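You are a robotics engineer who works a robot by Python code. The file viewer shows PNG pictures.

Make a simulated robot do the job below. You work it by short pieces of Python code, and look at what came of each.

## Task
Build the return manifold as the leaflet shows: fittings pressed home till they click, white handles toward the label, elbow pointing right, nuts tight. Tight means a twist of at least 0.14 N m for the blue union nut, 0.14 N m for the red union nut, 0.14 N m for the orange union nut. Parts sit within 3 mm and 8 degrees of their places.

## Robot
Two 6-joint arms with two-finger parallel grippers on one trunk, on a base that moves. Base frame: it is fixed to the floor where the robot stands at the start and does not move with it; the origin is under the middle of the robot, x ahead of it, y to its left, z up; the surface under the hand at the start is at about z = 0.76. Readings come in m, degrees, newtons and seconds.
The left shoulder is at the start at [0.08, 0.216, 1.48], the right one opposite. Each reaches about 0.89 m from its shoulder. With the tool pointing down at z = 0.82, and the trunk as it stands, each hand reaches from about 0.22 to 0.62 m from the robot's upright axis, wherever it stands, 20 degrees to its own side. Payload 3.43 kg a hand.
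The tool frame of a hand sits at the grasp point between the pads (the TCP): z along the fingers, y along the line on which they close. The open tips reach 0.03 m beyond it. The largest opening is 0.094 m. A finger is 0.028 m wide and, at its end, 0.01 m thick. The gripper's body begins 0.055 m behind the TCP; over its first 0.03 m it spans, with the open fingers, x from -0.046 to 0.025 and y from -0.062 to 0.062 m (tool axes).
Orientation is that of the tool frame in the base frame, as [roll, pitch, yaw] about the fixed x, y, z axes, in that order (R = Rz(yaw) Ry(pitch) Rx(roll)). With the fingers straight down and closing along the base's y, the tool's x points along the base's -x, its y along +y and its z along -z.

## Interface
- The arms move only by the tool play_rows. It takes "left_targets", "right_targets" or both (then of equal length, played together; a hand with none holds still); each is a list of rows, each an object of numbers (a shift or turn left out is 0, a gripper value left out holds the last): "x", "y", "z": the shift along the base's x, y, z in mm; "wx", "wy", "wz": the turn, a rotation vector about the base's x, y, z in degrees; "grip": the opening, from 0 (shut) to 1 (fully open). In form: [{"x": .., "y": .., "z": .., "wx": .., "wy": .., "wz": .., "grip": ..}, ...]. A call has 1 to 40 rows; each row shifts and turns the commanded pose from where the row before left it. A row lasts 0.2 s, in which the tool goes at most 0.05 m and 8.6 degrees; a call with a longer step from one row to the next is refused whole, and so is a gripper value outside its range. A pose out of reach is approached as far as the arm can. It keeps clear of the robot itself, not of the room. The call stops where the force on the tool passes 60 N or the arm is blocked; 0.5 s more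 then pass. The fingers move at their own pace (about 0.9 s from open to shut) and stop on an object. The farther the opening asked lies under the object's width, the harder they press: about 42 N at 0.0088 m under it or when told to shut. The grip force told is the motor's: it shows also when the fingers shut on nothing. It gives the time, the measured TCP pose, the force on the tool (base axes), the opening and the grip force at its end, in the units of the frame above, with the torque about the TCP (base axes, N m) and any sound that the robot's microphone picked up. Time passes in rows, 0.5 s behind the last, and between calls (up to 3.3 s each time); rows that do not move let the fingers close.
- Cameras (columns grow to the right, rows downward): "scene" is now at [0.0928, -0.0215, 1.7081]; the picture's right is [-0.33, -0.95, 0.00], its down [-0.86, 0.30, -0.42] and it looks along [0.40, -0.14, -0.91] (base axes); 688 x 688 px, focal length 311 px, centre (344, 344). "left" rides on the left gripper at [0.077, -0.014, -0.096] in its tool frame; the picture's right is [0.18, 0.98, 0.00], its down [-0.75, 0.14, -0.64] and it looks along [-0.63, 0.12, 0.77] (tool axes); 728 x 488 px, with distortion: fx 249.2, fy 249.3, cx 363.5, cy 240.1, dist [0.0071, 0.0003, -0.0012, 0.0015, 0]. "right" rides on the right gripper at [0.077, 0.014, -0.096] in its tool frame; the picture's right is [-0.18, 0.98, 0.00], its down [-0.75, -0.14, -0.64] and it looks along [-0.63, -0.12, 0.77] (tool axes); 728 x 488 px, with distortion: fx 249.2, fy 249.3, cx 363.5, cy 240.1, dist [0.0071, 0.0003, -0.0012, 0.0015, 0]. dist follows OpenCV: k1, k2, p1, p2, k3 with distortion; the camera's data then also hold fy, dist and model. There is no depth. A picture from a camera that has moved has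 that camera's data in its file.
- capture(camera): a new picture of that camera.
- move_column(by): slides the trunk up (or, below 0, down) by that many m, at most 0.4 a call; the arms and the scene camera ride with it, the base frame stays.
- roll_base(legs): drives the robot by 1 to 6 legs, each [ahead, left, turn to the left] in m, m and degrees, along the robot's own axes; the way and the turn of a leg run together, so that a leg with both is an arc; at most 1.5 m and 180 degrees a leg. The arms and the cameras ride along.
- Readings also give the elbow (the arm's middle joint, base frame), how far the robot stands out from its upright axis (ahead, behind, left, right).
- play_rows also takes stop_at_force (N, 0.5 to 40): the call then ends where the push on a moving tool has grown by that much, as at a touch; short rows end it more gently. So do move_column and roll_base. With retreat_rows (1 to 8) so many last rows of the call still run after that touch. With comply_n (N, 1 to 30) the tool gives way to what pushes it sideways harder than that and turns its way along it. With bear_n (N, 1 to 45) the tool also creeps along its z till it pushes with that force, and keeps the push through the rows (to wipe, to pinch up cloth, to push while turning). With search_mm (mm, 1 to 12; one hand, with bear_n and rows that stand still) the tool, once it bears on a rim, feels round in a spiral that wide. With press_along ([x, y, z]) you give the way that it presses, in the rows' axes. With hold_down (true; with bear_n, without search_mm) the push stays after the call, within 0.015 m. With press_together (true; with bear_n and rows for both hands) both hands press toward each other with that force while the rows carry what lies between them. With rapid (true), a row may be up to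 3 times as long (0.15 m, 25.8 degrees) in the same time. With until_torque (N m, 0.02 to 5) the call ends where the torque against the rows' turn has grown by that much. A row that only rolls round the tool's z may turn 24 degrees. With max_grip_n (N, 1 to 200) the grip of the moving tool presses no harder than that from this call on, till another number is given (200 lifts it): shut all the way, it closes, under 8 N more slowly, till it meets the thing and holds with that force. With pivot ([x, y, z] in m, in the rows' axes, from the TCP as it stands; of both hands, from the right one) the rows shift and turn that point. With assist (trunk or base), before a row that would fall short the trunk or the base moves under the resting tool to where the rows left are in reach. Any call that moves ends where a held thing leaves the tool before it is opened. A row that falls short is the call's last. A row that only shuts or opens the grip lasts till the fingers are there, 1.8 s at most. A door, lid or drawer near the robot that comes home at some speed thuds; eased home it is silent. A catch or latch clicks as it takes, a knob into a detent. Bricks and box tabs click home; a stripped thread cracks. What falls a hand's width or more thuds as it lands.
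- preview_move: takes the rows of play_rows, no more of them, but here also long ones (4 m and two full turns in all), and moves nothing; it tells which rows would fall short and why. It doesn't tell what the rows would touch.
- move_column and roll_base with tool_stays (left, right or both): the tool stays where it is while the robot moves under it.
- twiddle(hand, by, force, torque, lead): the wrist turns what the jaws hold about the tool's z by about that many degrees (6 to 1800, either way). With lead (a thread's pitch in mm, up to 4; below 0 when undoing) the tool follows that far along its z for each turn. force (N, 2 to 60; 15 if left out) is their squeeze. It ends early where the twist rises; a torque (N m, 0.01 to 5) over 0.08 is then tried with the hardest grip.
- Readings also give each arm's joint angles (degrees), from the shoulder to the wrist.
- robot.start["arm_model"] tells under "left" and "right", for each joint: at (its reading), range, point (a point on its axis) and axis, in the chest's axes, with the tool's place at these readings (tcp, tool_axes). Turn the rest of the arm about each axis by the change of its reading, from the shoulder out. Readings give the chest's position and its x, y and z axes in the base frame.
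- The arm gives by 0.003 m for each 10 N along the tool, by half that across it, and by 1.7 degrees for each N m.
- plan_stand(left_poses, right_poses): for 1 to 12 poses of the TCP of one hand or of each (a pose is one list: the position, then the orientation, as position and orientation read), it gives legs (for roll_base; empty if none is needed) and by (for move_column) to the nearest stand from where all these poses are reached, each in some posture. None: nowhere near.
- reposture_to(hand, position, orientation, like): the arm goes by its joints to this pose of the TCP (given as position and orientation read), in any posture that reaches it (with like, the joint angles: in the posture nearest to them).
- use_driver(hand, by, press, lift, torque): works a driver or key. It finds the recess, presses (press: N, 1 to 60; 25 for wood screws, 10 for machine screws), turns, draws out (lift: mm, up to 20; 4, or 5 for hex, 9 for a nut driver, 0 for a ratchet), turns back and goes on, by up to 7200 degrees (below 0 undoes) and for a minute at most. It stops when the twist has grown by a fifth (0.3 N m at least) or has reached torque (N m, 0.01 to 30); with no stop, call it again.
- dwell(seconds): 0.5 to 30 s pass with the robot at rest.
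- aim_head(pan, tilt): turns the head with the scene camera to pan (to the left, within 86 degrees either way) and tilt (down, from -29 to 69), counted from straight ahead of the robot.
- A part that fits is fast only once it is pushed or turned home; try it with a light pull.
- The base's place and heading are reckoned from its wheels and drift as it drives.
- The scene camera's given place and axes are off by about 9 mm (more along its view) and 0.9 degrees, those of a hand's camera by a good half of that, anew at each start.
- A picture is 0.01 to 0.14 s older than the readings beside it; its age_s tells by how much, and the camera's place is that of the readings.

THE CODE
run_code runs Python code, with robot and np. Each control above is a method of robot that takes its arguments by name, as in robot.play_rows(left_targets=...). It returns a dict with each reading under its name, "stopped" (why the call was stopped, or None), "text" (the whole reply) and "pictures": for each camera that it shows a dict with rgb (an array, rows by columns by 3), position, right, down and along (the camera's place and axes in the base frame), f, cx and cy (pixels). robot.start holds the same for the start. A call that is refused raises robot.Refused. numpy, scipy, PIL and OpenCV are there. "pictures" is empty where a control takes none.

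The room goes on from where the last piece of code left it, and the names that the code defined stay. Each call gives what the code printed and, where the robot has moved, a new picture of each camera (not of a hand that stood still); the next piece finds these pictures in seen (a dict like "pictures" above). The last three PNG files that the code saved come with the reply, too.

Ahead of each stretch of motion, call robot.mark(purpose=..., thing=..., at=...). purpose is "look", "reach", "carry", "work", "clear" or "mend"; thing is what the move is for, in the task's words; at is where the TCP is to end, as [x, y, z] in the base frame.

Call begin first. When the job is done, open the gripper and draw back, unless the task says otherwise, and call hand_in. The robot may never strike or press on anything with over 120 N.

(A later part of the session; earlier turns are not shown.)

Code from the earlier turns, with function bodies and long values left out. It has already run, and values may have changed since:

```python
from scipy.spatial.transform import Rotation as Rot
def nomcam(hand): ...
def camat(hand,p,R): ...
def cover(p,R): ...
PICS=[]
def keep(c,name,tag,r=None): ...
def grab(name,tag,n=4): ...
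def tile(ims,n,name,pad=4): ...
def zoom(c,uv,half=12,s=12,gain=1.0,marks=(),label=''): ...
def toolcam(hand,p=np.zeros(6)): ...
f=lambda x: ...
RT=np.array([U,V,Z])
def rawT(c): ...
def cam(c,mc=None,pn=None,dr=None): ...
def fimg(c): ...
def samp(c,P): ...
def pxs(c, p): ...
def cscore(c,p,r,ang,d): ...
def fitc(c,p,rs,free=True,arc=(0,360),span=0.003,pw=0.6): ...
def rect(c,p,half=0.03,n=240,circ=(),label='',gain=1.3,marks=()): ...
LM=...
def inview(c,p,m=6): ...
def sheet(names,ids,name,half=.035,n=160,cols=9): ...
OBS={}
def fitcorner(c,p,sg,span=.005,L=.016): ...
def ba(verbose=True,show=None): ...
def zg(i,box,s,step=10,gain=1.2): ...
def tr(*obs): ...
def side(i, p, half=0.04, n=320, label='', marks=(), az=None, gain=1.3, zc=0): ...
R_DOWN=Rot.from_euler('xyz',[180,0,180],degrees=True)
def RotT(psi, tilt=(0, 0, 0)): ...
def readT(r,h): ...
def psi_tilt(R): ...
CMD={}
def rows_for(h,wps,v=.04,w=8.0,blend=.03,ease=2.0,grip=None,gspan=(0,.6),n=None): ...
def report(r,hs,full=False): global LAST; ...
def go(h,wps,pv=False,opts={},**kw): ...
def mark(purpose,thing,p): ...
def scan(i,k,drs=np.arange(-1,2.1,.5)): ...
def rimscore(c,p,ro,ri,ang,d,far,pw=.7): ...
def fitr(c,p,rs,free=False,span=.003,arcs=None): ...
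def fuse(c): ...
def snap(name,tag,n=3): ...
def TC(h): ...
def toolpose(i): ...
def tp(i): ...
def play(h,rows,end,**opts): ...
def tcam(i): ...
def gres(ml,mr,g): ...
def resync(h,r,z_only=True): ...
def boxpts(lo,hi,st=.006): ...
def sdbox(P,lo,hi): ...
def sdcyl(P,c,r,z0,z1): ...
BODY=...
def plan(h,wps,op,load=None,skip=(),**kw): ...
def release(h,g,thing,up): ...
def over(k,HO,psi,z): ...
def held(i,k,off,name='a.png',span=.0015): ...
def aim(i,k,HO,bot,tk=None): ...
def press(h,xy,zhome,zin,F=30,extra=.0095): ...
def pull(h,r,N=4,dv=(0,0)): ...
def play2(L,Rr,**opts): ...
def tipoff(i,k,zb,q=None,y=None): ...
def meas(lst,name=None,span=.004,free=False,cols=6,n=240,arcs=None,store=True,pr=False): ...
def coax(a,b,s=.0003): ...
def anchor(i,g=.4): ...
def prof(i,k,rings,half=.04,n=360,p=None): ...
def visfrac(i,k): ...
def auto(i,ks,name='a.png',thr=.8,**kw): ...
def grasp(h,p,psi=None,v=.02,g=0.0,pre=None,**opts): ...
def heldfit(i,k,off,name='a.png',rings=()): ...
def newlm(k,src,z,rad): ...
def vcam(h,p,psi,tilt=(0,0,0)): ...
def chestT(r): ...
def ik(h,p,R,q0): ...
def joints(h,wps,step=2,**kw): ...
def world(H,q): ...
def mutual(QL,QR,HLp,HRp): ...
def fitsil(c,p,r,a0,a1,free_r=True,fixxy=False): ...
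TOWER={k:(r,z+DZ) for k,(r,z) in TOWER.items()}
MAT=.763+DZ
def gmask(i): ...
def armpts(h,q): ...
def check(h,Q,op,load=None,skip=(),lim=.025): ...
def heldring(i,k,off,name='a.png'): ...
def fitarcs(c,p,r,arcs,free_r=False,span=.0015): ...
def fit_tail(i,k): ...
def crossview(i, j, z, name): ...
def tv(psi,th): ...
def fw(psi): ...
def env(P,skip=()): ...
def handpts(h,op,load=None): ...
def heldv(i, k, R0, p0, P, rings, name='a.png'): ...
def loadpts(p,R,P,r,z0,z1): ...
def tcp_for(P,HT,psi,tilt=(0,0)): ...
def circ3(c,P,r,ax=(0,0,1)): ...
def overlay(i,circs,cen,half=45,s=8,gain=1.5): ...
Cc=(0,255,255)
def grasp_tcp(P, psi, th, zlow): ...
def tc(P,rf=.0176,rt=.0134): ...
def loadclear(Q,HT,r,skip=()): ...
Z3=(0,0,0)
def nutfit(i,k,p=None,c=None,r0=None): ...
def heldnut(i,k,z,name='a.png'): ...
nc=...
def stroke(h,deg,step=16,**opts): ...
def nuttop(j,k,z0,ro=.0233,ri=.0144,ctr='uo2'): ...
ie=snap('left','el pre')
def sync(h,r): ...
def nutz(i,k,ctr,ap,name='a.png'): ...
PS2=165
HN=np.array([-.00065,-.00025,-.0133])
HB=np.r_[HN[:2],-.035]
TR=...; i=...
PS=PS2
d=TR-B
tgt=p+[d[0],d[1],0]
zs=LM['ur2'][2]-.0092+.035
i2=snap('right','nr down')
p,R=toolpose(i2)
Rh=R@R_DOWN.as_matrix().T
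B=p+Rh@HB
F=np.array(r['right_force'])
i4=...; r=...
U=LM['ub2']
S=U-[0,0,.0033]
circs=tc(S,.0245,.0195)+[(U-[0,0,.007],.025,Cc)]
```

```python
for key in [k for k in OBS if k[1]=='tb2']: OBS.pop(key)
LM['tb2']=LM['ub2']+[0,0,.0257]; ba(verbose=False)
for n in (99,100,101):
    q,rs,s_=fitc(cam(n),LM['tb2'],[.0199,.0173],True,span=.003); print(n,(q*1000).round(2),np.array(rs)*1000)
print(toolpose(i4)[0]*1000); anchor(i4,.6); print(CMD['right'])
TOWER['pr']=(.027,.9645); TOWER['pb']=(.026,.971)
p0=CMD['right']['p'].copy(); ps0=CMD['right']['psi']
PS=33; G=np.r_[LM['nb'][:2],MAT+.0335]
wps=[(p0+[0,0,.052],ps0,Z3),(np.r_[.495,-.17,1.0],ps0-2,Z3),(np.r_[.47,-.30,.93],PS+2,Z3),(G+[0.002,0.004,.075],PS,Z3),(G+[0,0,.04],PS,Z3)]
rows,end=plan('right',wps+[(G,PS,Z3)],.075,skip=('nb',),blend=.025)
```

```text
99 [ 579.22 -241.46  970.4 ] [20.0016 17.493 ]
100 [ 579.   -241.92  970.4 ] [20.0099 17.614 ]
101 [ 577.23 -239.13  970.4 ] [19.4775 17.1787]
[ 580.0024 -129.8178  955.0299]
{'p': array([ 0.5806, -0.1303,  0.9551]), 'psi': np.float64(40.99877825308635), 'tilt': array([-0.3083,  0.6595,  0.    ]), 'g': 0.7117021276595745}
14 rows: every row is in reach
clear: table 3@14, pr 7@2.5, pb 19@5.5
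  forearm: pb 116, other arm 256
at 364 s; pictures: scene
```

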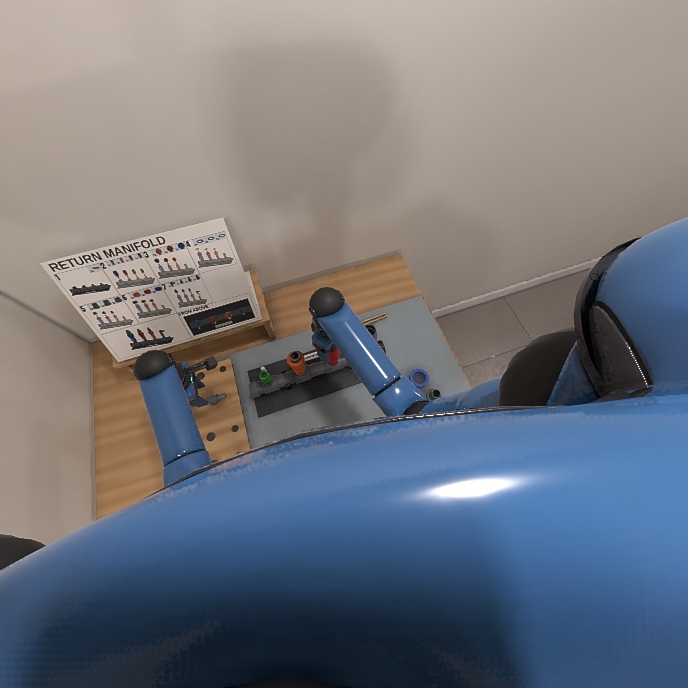

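```python
rows,end=plan('right',wps,.075,skip=('nb',),blend=.025,grip=.8,gspan=(.3,.8))
mark('reach','blue union nut',G); r=play('right',rows,end)
i=snap('right','nb pre'); x,im=nutfit(i,'nb'); auto(i,['nr','nb','bb'][1:],'b.png'); meas([(i,k) for k in ['cNR','cFR']],None,n=180,pr=True,span=.004); ba(verbose=False); print(LM['nb']*1000,toolpose(i)[0]*1000,CMD['right']['p']*1000)
tile([im],1,'a.png')
```

```text
13 rows: every row is in reach
clear: pr 7@2.5, pb 19@5.5
  forearm: pb 128, other arm 256
right t=367.2 pos [ 448.6 -375.9  842.1] err [-0.7  1.   1.2] psi 33.3 tilt [ 0.14 -0.03] F [-0.1 -0.3 -0.3] M [-0.023  0.017 -0.03 ] open 75.5 gf 0.0 q [32.9, -13.0, 0.0, 91.9, 0.1, -78.9, -66.4]
  chest z 1.5069 stopped: None ["right joints allow a turn about the tool's z of: [230.0, -100.0]"]
nb 102 [-0.27  0.32 33.71 29.24]
nb/102 [-0.6 -0. ]; bb/102 [-0.7  0.1]
cNR/102 [-2.5 -1.9]; cFR/102 [ 1.2 -1.9]
[ 449.3384 -376.905   789.1744] [ 449.0509 -376.3301  843.0827] [ 449.3492 -376.9764  840.9152]
at 367 s; pictures: scene, right, b.png, a.png
```

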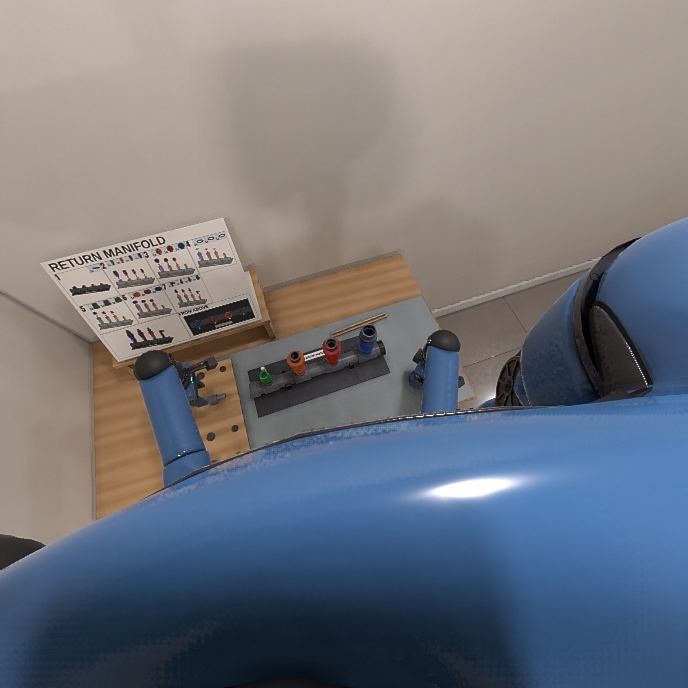

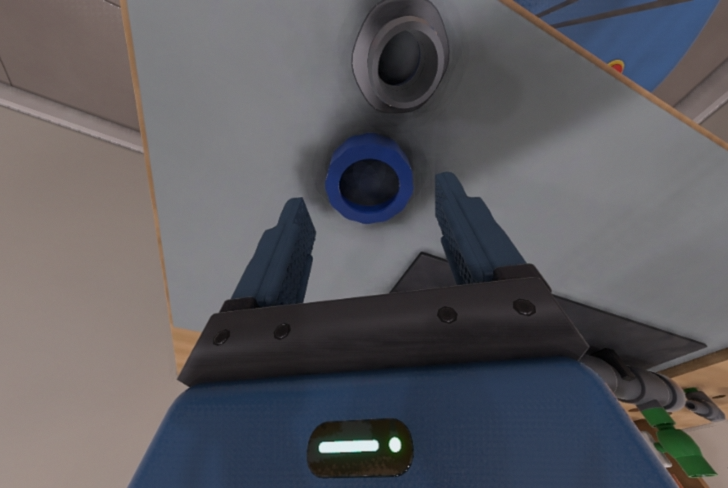

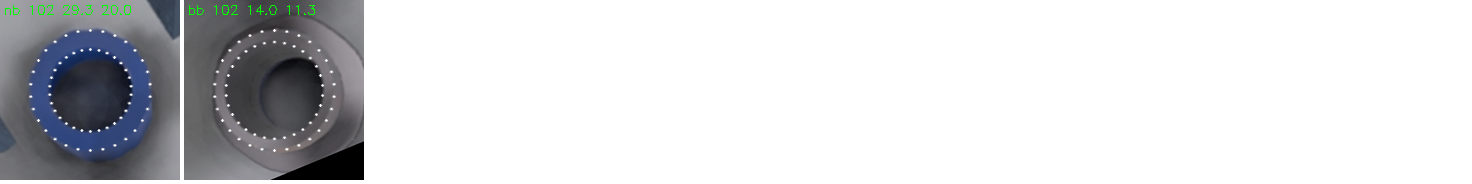

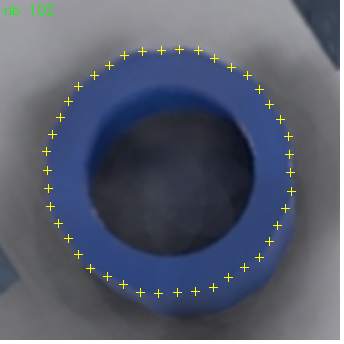

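```python
for key in [(102,'cFR'),(102,'cNR'),(101,'cNL'),(101,'cFR')]: OBS.pop(key,None)
ba(verbose=False); print(toolpose(102)[0]*1000, toolpose(101)[0]*1000)
ims=[rect(cam(102),LM[k],.015,300,[(LM[k],.001)],k+' 102',gain=1.8) for k in ['cNR','cNL']]
ims+=[rect(cam(101),LM[k],.015,300,[(LM[k],.001)],k+' 101',gain=1.8) for k in ['cNL','cFR','lFR']]
ims+=[rect(cam(100),LM[k],.015,300,[(LM[k],.001)],k+' 100',gain=1.8) for k in ['cFL','lFR','lFL']]
ims+=[rect(cam(96),LM[k],.015,300,[(LM[k],.001)],k+' 96',gain=1.8) for k in ['cNR','cFL']]
tile(ims,5,'a.png')
```

```text
[ 449.0322 -376.4392  842.8585] [ 579.9982 -129.9507  955.1008]
at 367 s; pictures: a.png
```

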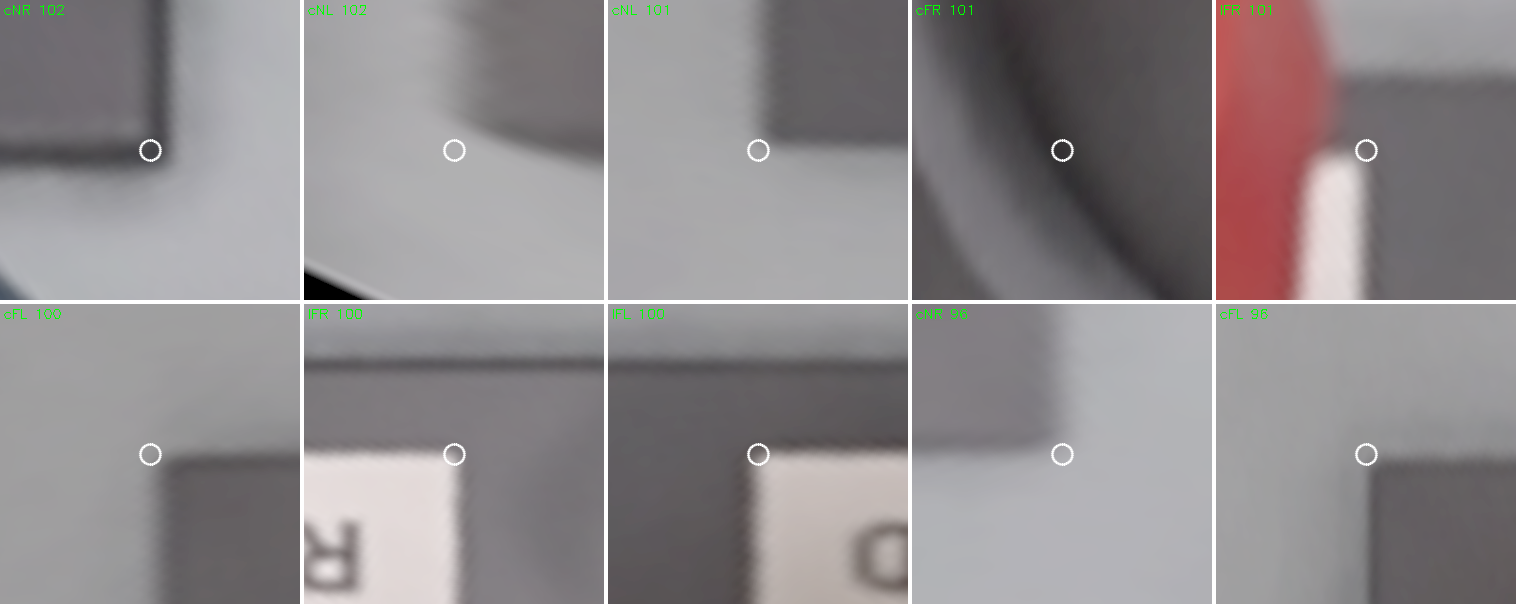

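```python
anchor(i,.6); G=np.r_[LM['nb'][:2],MAT+.0335]; PS=33.3
rows,end,Q=rows_for('right',[(G,PS,Z3)],v=.02,ease=1.5); end['g']=0
r=play('right',rows+[{},{'grip':0}],end)
ig=snap('right','nb gripped')
p,R=toolpose(ig); Rh=R@R_DOWN.as_matrix().T; off=Rh.T@(LM['nb']-p); print(p*1000,off*1000)
HN=heldnut(ig,'nb',off[2]); print(HN*1000)
BODY.pop('nb',None)
TB=LM['tb2']; HB=np.r_[HN[:2],off[2]-.0217]; PS2=158; hov=tcp_for(TB+[0,0,.006],HB,PS2,(0,0)); p0=CMD['right']['p'].copy()
wps=[(p0+[0,0,.07],PS,Z3),(np.r_[.475,-.345,.95],PS+50,Z3),(np.r_[.515,-.30,1.018],PS2-35,Z3),(hov+[-0.003,-0.003,.012],PS2,Z3),(hov,PS2,Z3)]
rows,end=plan('right',wps,.059,blend=.025); _,_,Q=rows_for('right',wps,blend=.025); m=loadclear(Q,HB,.0305)
```

```text
right t=369.3 pos [ 449.  -377.4  800.5] err [-0.3 -0.4 -0.4] psi 33.3 tilt [0.08 0.05] F [0.7 0.  1. ] M [0.02  0.003 0.01 ] open 58.9 gf 41.9 q [33.2, -10.4, 0.0, 81.6, 0.1, -71.3, -66.7]
  chest z 1.5069 stopped: None ["right joints allow a turn about the tool's z of: [240.0, -100.0]"]
[ 448.6088 -378.3247  801.4944] [  1.328    0.7278 -12.4314]
nb 103 [ 1.78 -0.14  1.52 29.29]
outer [ 1.78 -0.14  1.52 29.29] inner [  1.76  -0.12 -12.43] [20.499]
[  1.7702  -0.2284 -12.4314]
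20 rows: every row is in reach
clear: table 3@0, pb 10@20
  forearm: pb 116, other arm 319
load: pb 5@20.0, bb 21@0.0
at 369 s; pictures: scene, right, a.png
```

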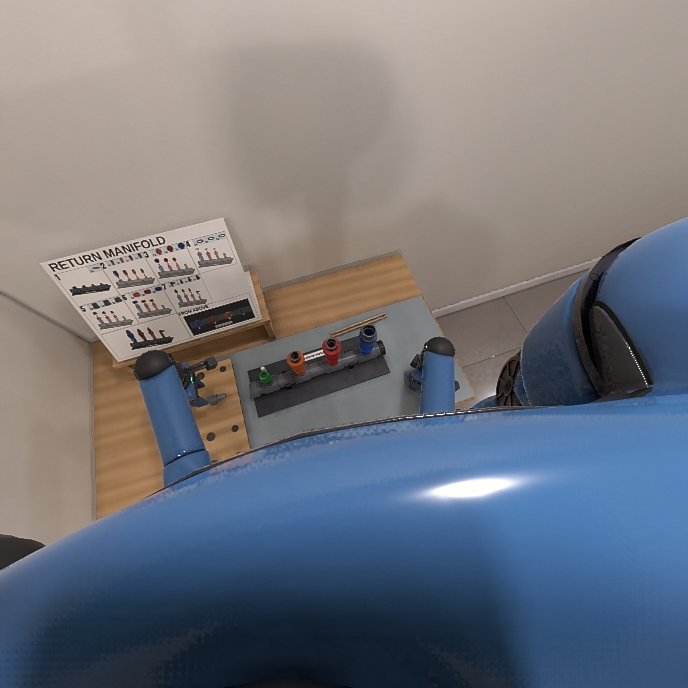

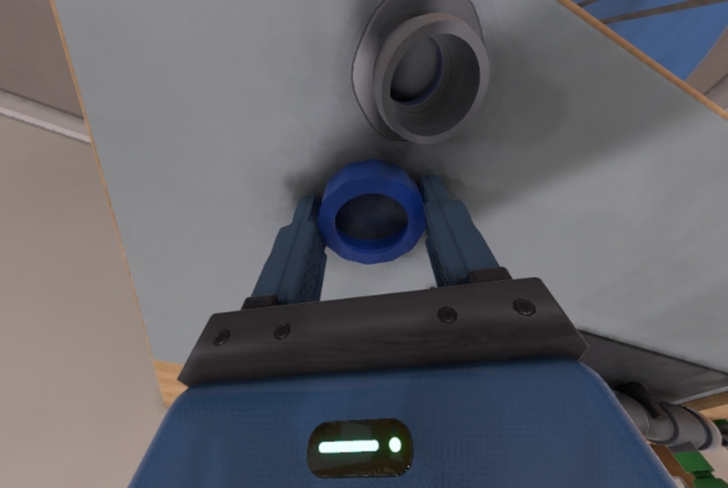

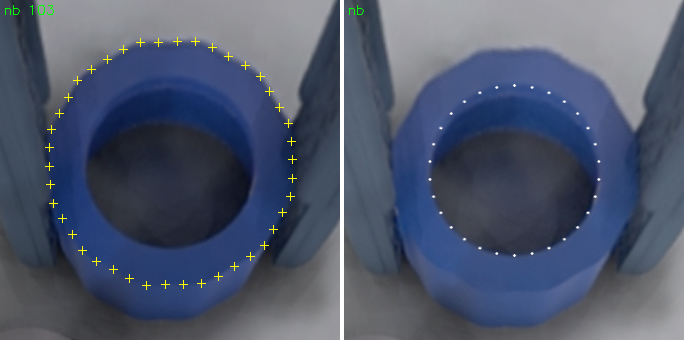

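```python
meas([(ig,'bb')],None,n=180,pr=True,span=.003); ba(verbose=False)
p,R=toolpose(ig); Rh=R@R_DOWN.as_matrix().T; off=Rh.T@(LM['nb']-p); print(p*1000,off*1000)
HN=heldnut(ig,'nb',-.0123,name=None or 'c.png'); print(HN*1000)
HB=np.r_[HN[:2],-.034]; hov=tcp_for(TB+[0,0,.006],HB,PS2,(0,0))
wps=[(p0+[0,0,.07],PS,Z3),(np.r_[.475,-.345,.95],PS+50,Z3),(np.r_[.515,-.30,1.02],PS2-35,Z3),(hov+[-0.003,-0.003,.012],PS2,Z3),(hov,PS2,Z3)]
rows,end=plan('right',wps,.059,blend=.025); _,_,Q=rows_for('right',wps,blend=.025); m=loadclear(Q,HB,.0305)
txt=robot.preview_move(right_targets=rows)['text']
if 'every row' in txt and m>.004:
    mark('carry','blue union nut',hov-[0,0,.041]); r=play('right',rows,end)
    i=snap('right','nb hover')
    auto(i,['to2','tr2','wg'],'b.png'); meas([(i,k) for k in ['cFR','lFR','lNR']],'c.png',n=180,pr=True,span=.004); ba(verbose=False)
    p,R=toolpose(i); Rh=R@R_DOWN.as_matrix().T; B=p+Rh@HB; print('bottom',B*1000,'target',TB*1000,(TB-B)*1000)
    circs=nc(B,.0293,.0205)+[(TB,.0199,Cc),(LM['ub2']-[0,0,.007],.025,Cc),(LM['ub2']+[0,0,.002],.0243,Cc)]
    tile([overlay(i,circs,B+[0,0,.000],half=65,s=7,gain=1.8)],1,'a.png')
```

```text
bb/103 [-0.5 -0.2]
[ 449.0168 -378.2061  801.5575] [  0.8913   0.8586 -12.5083]
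nb 103 [ 1.7  -0.12  1.53 29.26]
outer [ 1.7  -0.12  1.53 29.26] inner [  1.67  -0.11 -12.3 ] [20.4765]
[  1.6829  -0.216  -12.3   ]
20 rows: every row is in reach
clear: table 3@0, pb 10@20
  forearm: pb 116, other arm 319
load: pb 5@20.0, bb 21@0.0
right t=373.7 pos [ 582.4 -243.5 1010.5] err [ 1.5 -1.2  0.1] psi 157.9 tilt [-0.13 -0.06] F [-0.3 -0.2 -0.1] M [ 0.033 -0.015  0.02 ] open 58.9 gf 41.9 q [1.1, 0.1, 0.0, 109.4, -0.1, -109.5, -159.1]
  chest z 1.5069 stopped: None ["right joints allow a turn about the tool's z of: [330.0, -10.0]"]
to2/104 [ 1.1 -0.7]; wg/104 [ 2.2 -0. ]
cFR/104 [0.6 0.2]; lFR/104 [0.9 0.1]; lNR/104 [0.4 0.1]
bottom [ 579.4121 -242.9633  977.3335] target [ 579.3685 -241.4973  970.4   ] [-0.0436  1.466  -6.9335]
at 374 s; pictures: scene, right, b.png, c.png, a.png
```

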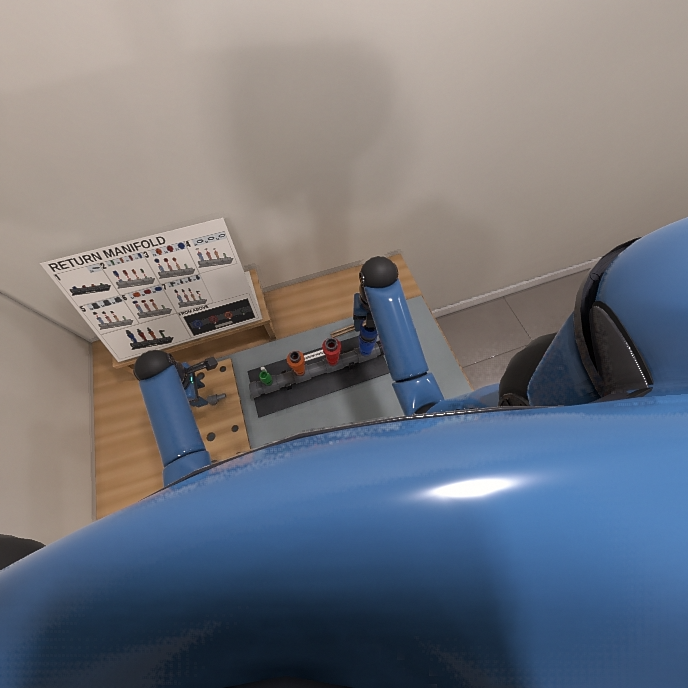

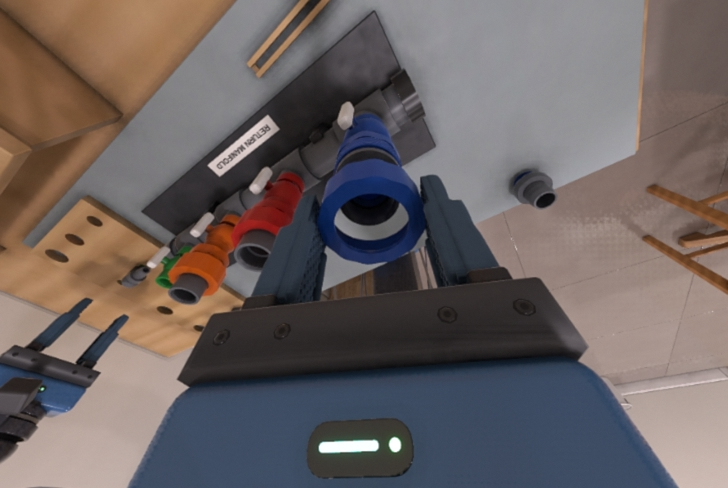

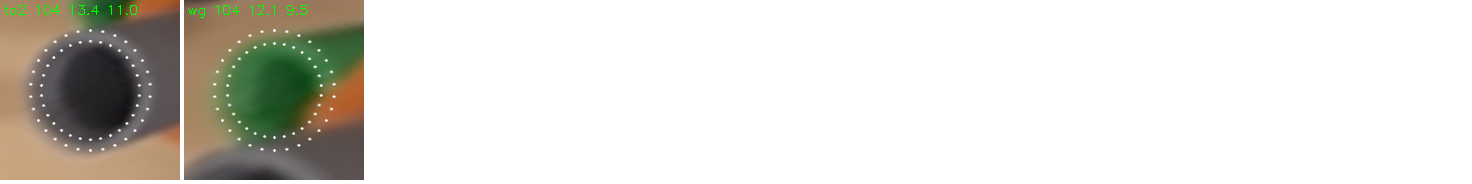

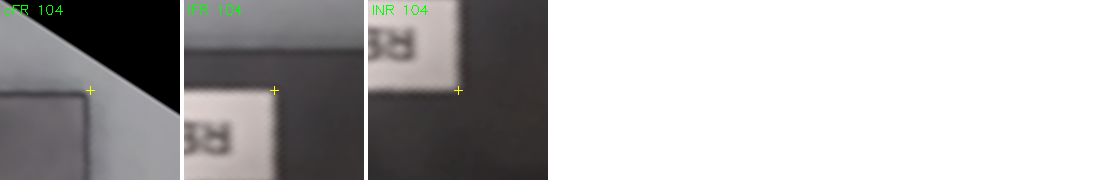

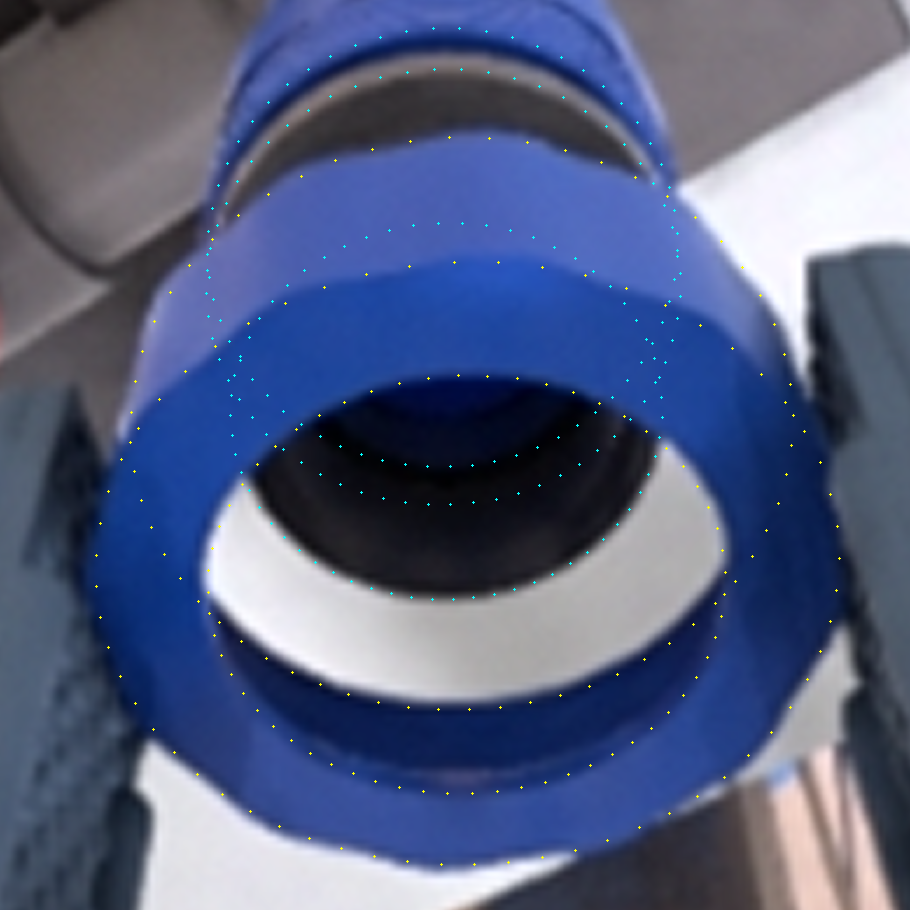

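```python
OBS.pop((i,'wg'),None); ba(verbose=False)
PS=PS2; p,R=toolpose(i); Rh=R@R_DOWN.as_matrix().T; B=p+Rh@HB; d=TB-B; print(d*1000); d[1]-=.0001
anchor(i,.45); tgt=p+[d[0],d[1],0]; print(tgt*1000, CMD['right']['p']*1000)
zs=LM['ub2'][2]-.0092+.034
mark('carry','blue union nut',np.r_[tgt[:2],zs])
r=go('right',[(np.r_[tgt[:2],p[2]-.006],PS,Z3),(np.r_[tgt[:2],zs-.003],PS,Z3)],v=.005,blend=.003,ease=1,opts=dict(stop_at_force=3))
print('zs',zs)
i2=snap('right','nb down'); auto(i2,['to2'],None); meas([(i2,k) for k in ['cFR','lFR','lNR']],None,n=180,pr=True,span=.004); ba(verbose=False)
p,R=toolpose(i2); Rh=R@R_DOWN.as_matrix().T; B=p+Rh@HB; print(p*1000,(B-LM['ub2'])*1000)
circs=nc(B,.0293,.0205)+[(LM['tb2'],.0199,Cc)]
tile([overlay(i2,circs,B+[0,0,.02],half=65,s=7,gain=1.8)],1,'a.png')
```

```text
[-0.0718  1.4498 -6.9521]
[ 580.8565 -242.3832 1011.3528] [ 580.8841 -242.9602 1010.8288]
right t=376.3 pos [ 581.4 -241.7  970.3] err [0.5 0.7 3.8] psi 158.2 tilt [-0.32  0.02] F [-0.   1.3  1.5] M [-0.107  0.034  0.   ] open 58.9 gf 41.6 q [0.8, -0.9, 0.0, 103.2, -0.3, -102.3, -159.2]
  chest z 1.5069 stopped: stopped in row 10 (right hand): the force on the tool changed by as much as was asked; the commanded pose now lies on the row's line, as far along as the tool got ["right joints allow a turn about the tool's z of: [330.0, -10.0]", "stopped in row 10 (right hand): the force on the tool changed by as much as was asked; the commanded pose now lies on the row's line, as far along as the tool got"]
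zs 0.9695
to2/105 [ 0.9 -1.8]
lFR/105 [ 0.6 -0.6]; lNR/105 [ 0.3 -0.6]
[ 580.5546 -241.9486  970.3301] [-0.3351  0.2064 -8.3719]
at 376 s; pictures: scene, right, a.png
```

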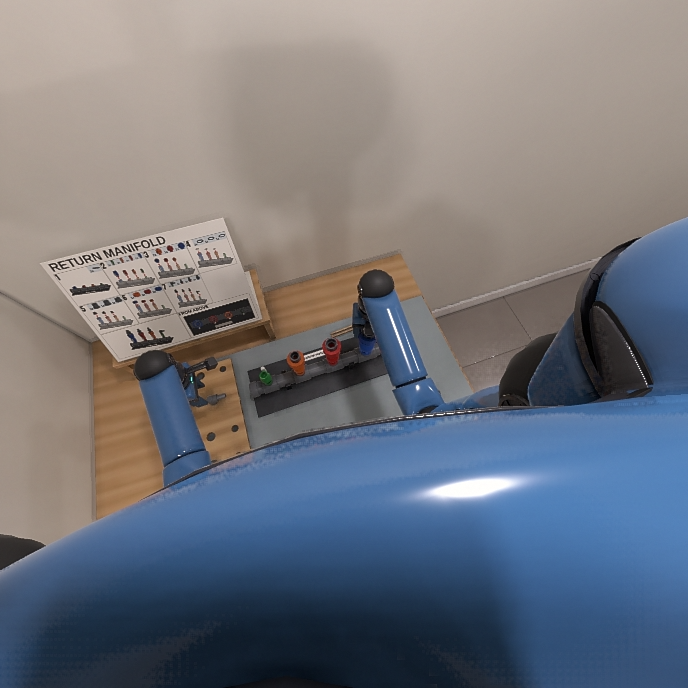

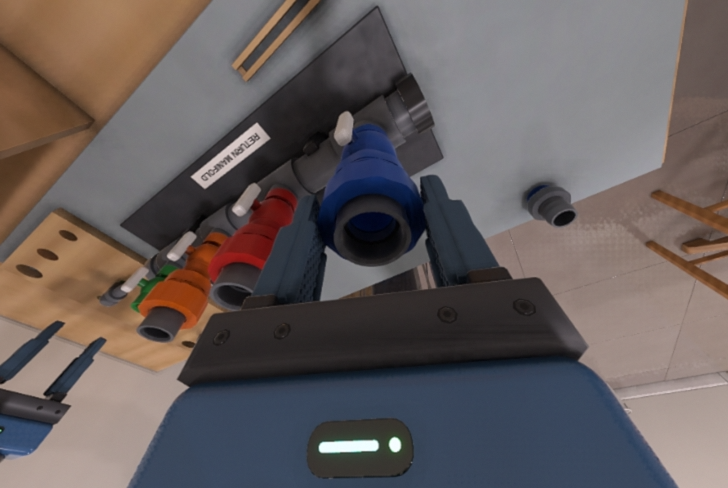

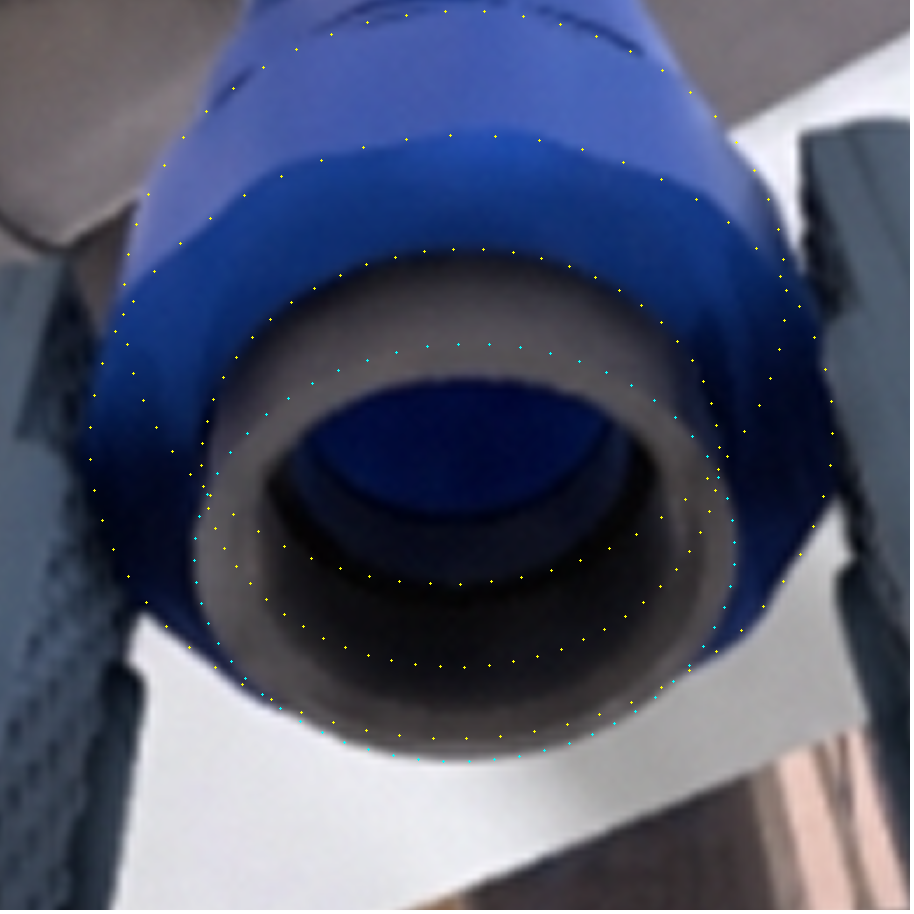

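```python
CMD['right']['p'][2]=.970
piv=RT.T@(Rh@np.r_[HN[:2],0]); piv[2]=0; print(piv*1000)
mark('work','blue union nut',np.r_[LM['ub2'][:2],.962])
try:
    r=stroke('right',312,step=18,bear_n=4,until_torque=.1,pivot=[float(x) for x in piv])
except robot.Refused as e:
    print('refused',e); r=stroke('right',312,step=8.3,bear_n=4,until_torque=.1,pivot=[float(x) for x in piv])
ctr=CMD['right']['p']+Rh@np.r_[HN[:2],0]
CMD['right']['psi']=PS-312.; CMD['right']['p']=np.r_[(ctr-Rot.from_euler('z',PS-312,degrees=True).apply(np.r_[HN[:2],0]))[:2],readT(r,'right')[0][2]]
print(CMD['right'],ctr)
i3=snap('right','nb s1'); meas([(i3,k) for k in ['cFR','cNR','lFR','lNR','bb']],'c.png',n=180,pr=True,span=.004)
```

```text
[-1.3357  1.0463  0.    ]
right t=380.4 pos [ 580.5 -240.9  967.1] err [-0.3  1.5 -2.9] psi -154.0 tilt [-0.36 -0.18] F [ 2.2 -0.5  1.9] M [-0.153 -0.186  0.03 ] open 58.9 gf 41.8 q [0.5, -1.1, 0.0, 103.0, -0.3, -101.7, 153.3]
  chest z 1.5059 stopped: None ["right joints allow a turn about the tool's z of: [20.0, -320.0]"]
None
{'p': array([ 0.581 , -0.241 ,  0.9671]), 'psi': -154.0, 'tilt': array([0., 0., 0.]), 'g': 0} [ 0.5794 -0.2416  0.97  ]
cFR/106 [0.  0.3]; cNR/106 [ 3.8 -0.4]; lFR/106 [-0.1  0. ]; lNR/106 [-0.2  0.1]; bb/106 [4.4 2. ]
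at 380 s; pictures: scene, right, c.png
```

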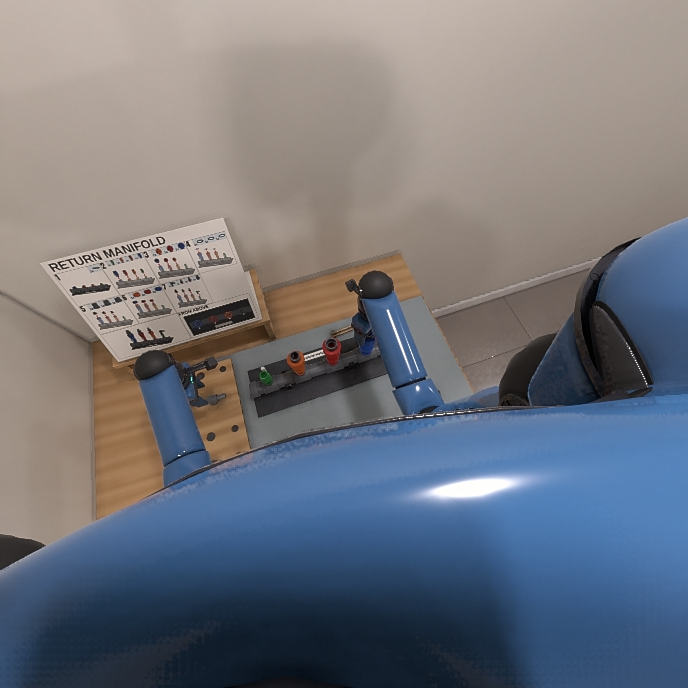

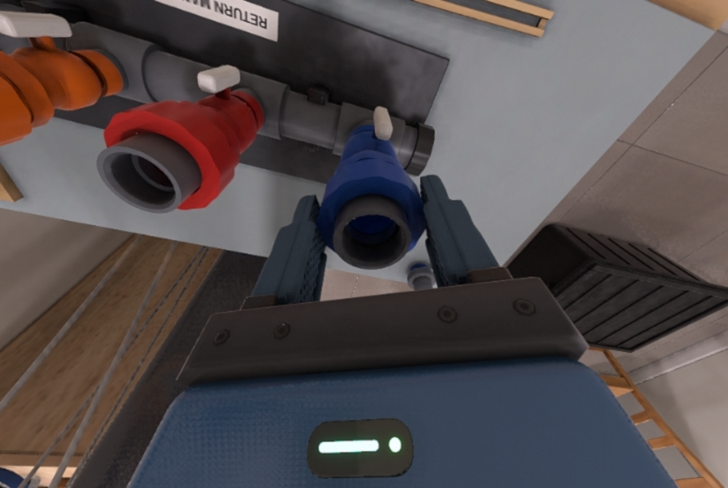

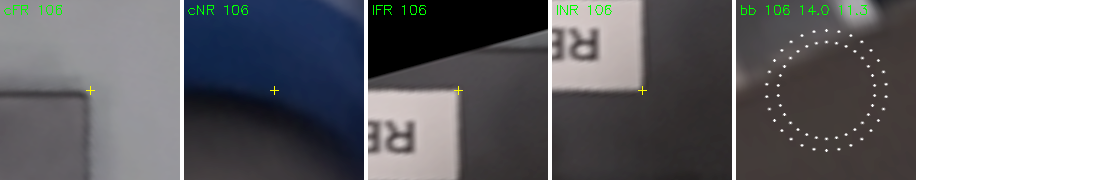

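```python
for key in [(i3,'cNR'),(i3,'bb')]: OBS.pop(key,None)
ba(verbose=False); p,R=toolpose(i3); print(p*1000, (p+R@R_DOWN.as_matrix().T@HB)*1000)
sh=RT.T@np.r_[(LM['ub2']-(p+CMD['right']['p'])/2)[:2],0]*1000; print(sh)
back=[{'grip':.77},{'x':float(sh[0]),'y':float(sh[1]),'wz':8}]+[{'wz':304/13}]*13+[{},{'grip':0}]
r=robot.play_rows(right_targets=back); CMD['right']['psi']=PS; CMD['right']['p']=np.r_[LM['ub2'][:2],CMD['right']['p'][2]]; report(r,['right'])
F=np.array(r['right_force'])
if r['stopped'] is None and np.linalg.norm(F[:2])<8:
    r=stroke('right',312,step=18,bear_n=3,until_torque=.1)
```

```text
[ 580.7127 -240.9914  968.1042] [ 579.1838 -241.7356  934.1043]
[-1.5374 -0.2567  0.    ]
right t=385.9 pos [ 579.3 -241.4  966.1] err [-0.1  0.  -1. ] psi 158.2 tilt [-0.06  0.13] F [0.6 4.1 0.5] M [-0.018 -0.013 -0.05 ] open 57.9 gf 41.4 q [0.9, -1.4, 0.0, 103.0, 0.0, -101.6, -159.1]
  chest z 1.5066 stopped: None ["right joints allow a turn about the tool's z of: [330.0, -10.0]"]
right t=390.0 pos [ 578.  -241.1  964.4] err [-1.3  0.4 -2.7] psi -153.8 tilt [-0.27 -0.13] F [ 1.2 -1.2  3. ] M [-0.038 -0.016  0.05 ] open 57.9 gf 41.9 q [0.8, -1.5, 0.0, 102.7, -0.3, -101.0, 153.0]
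  chest z 1.5066 stopped: None ["right joints allow a turn about the tool's z of: [20.0, -320.0]"]
None
at 390 s; pictures: scene, right
```

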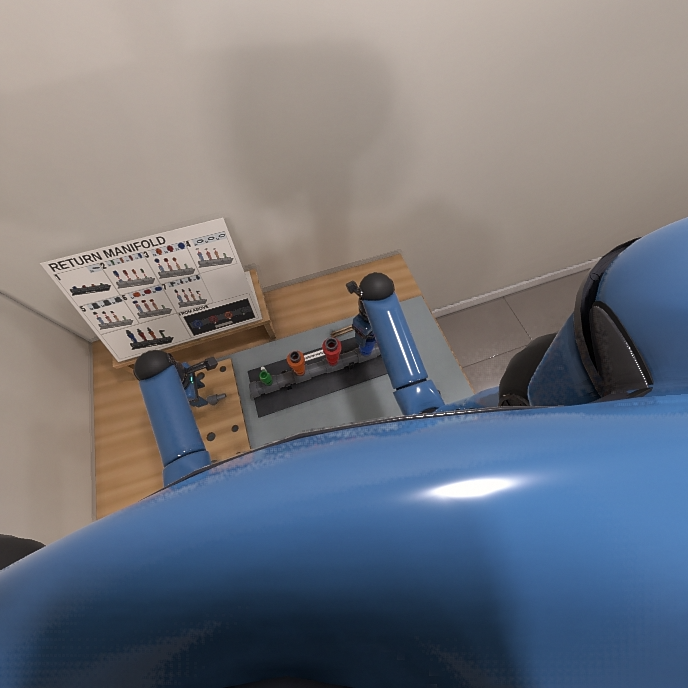

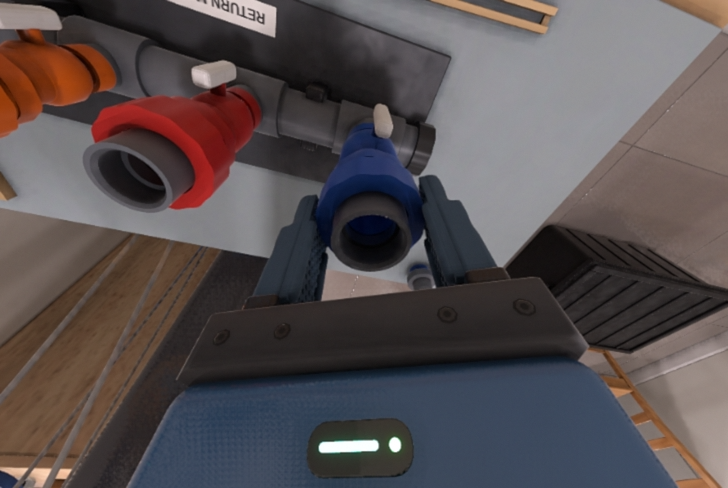

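```python
r=robot.twiddle(hand='right',by=1080,force=15,torque=.2,lead=2.3); report(r,['right']); print(r['text'][-120:], r.get('heard'))
sync('right',r); i4=snap('right','nb tight')
nutz(i4,'nb','ub2',.0293)
```

```text
right t=434.5 pos [ 580.9 -240.9  959.2] err [ 1.6  0.6 -7.9] psi -71.9 tilt [ 0.25 -0.44] F [ 0.6  1.  -0.1] M [ 0.013 -0.018 -0.04 ] open 73.4 gf 0.1 q [1.0, -1.4, 0.0, 102.0, 0.2, -100.2, 70.7]
  chest z 1.5064 stopped: the twist at the wrist rose to the torque asked for ['fingers rolled: 492.0', 'strokes: 5', 'stopped: the twist at the wrist rose to the torque asked for']
d pan, tilt: [-19.0, 65.1]
fingers rolled: 492.0
strokes: 5
stopped: the twist at the wrist rose to the torque asked for None
nut top above boss top 6.500000000000001 flats 12.0
at 435 s; pictures: scene, right, a.png
```

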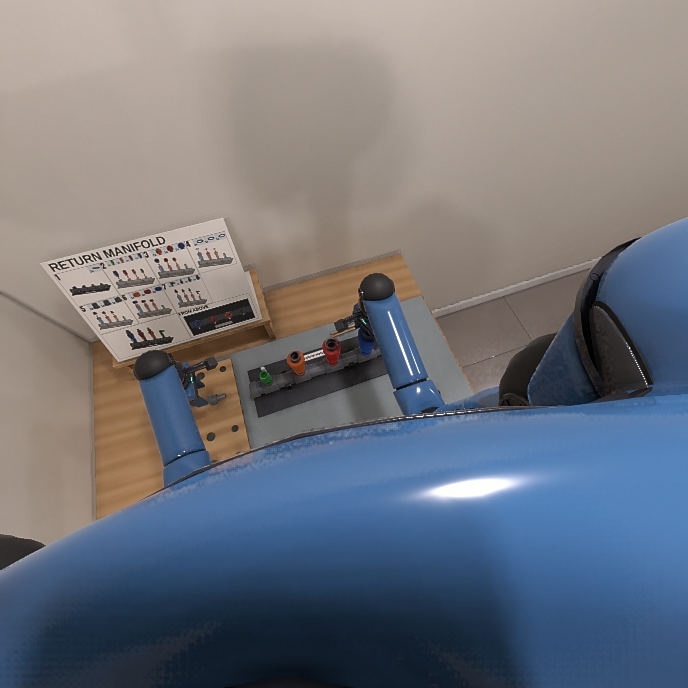

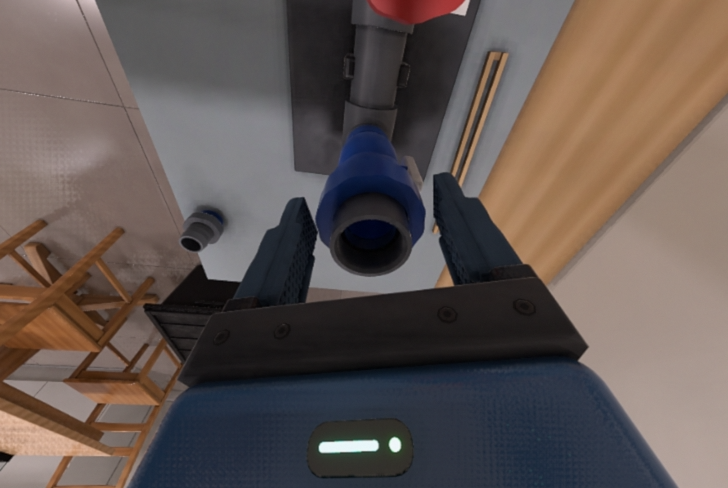

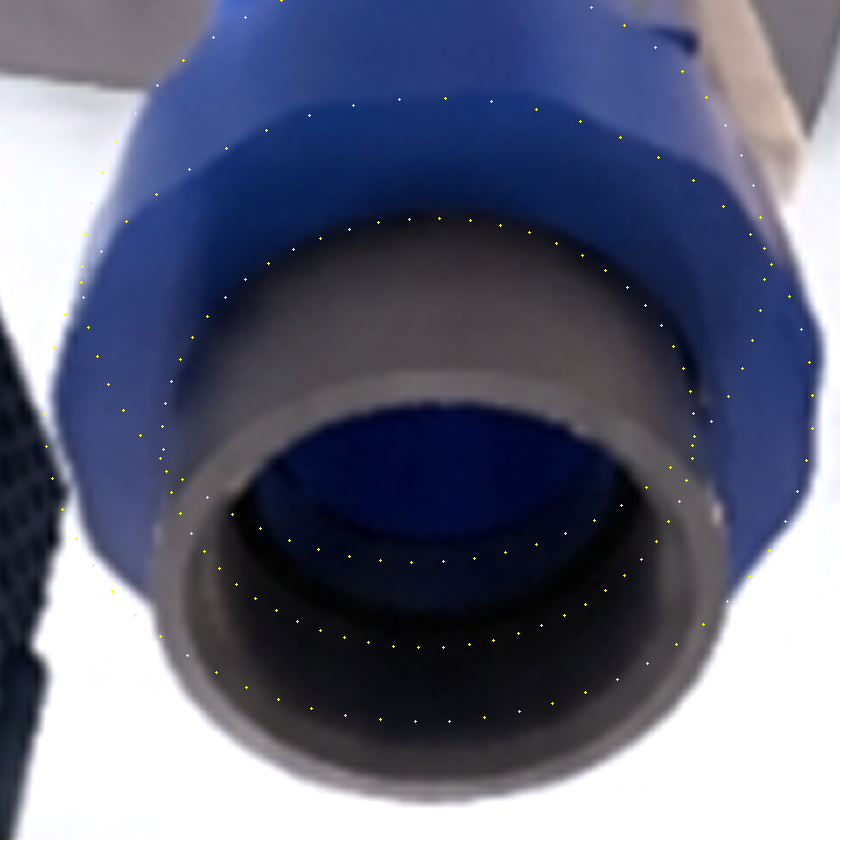

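```python
meas([(i4,k) for k in ['cNR','bb']],None,n=180,pr=True,span=.004); ba(verbose=False); print(toolpose(i4)[0]*1000); anchor(i4,.6)
ie2=snap('left','el pre2'); auto(ie2,['bo','br'],None); auto(ie,['bo','br'],None); meas([(ie2,'yFR'),(ie,'yFR')],None,pr=True); ba(verbose=False)
print({k:(LM[k]*1000).round(1) for k in ['bo','br','bb','el']}, toolpose(ie2)[0]*1000, CMD['left']['p']*1000)
ims=[side(n,LM[k]-[0,0,.025],.04,480,f'{k} {n}',gain=1.6) for n,k in [(105,'bb'),(71,'bo'),(71,'br'),(ie,'bo'),(ie,'br'),(97,'bb')]]
tile(ims,3,'a.png')
```

```text
cNR/107 [0.4 0.8]; bb/107 [1.1 1.6]
[ 580.4874 -242.4673  960.2598]
bo/108 [-0.4 -0.2]; br/108 [-0.3 -0.2]
bo/95 [ 0.2 -0.2]; br/95 [ 0.2 -0.2]

{'bo': array([399.1, 210.4, 824.4]), 'br': array([399. , 282.4, 824.3]), 'bb': array([ 379.3, -391.7,  824.3]), 'el': array([588.5, 255.3, 820.5])} [587.2784 257.7264 902.311 ] [588.5 257.3 901.9]
at 435 s; pictures: a.png
```

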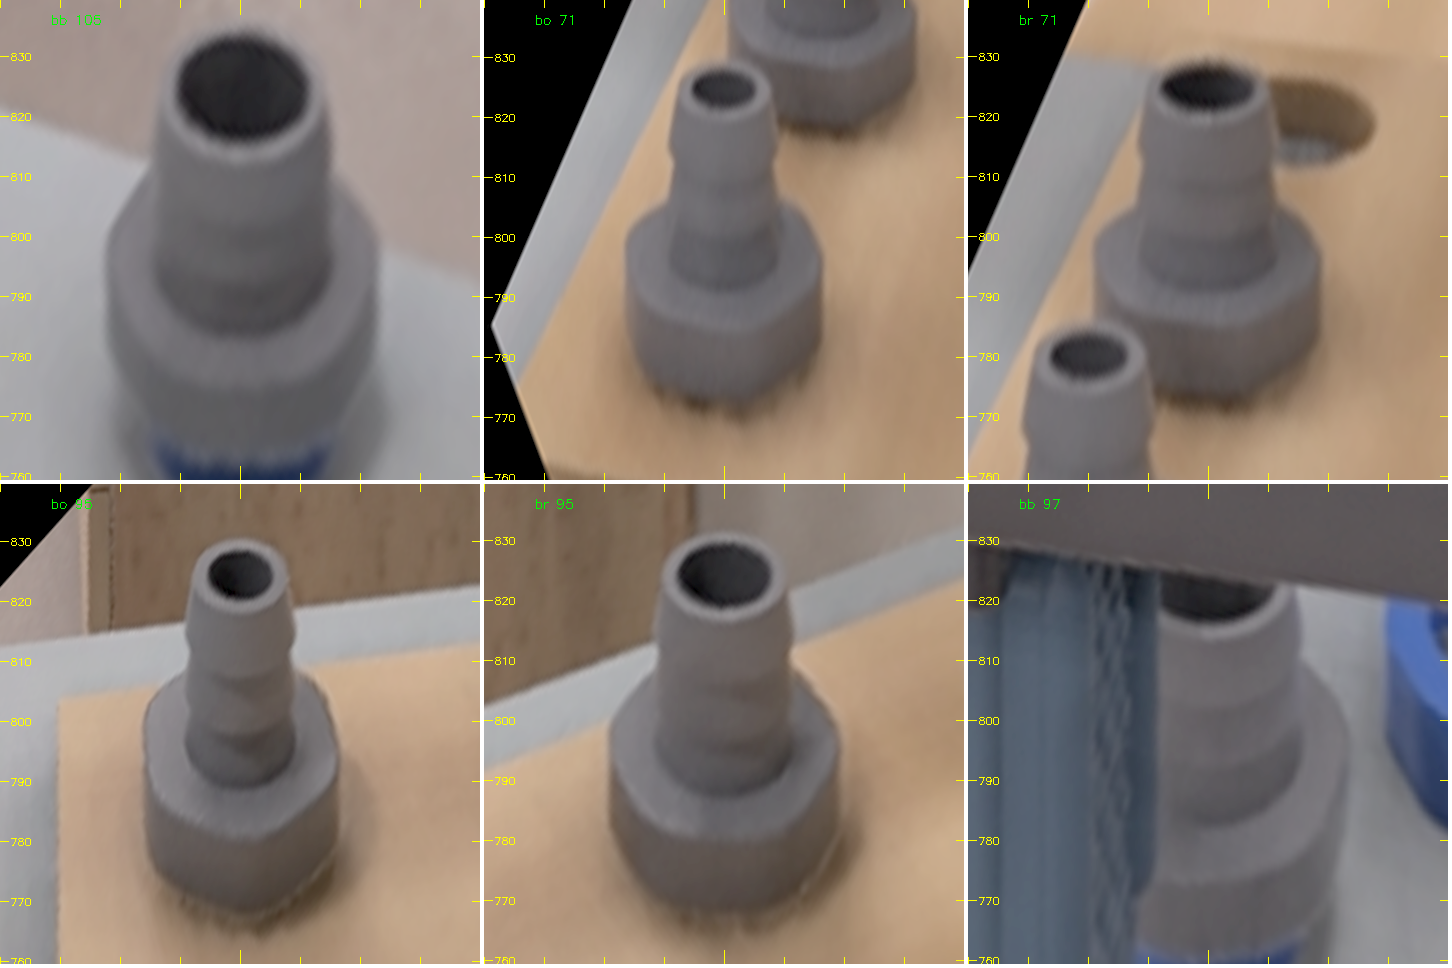

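```python
ims=[rect(cam(n),np.r_[LM[k][:2],.7965],.032,420,[(np.r_[LM[k][:2],.7965],rr)],f'{k} {n}',gain=1.7) for n,k,rr in [(102,'bb',.0225),(103,'bb',.0225),(45,'bb',.0225),(ie2,'bo',.0163),(ie2,'br',.019),(ie,'bo',.0163)]]
tile(ims,3,'a.png')
print([ (i_,k_) for (i_,k_) in OBS if k_ in ('bo','br')])
```

```text
[(0, 'br'), (0, 'bo'), (10, 'br'), (10, 'bo'), (13, 'br'), (27, 'br'), (28, 'br'), (39, 'br'), (39, 'bo'), (71, 'bo'), (71, 'br'), (73, 'bo'), (73, 'br'), (78, 'bo'), (78, 'br'), (108, 'bo'), (108, 'br'), (95, 'bo'), (95, 'br')]
at 435 s; pictures: a.png
```

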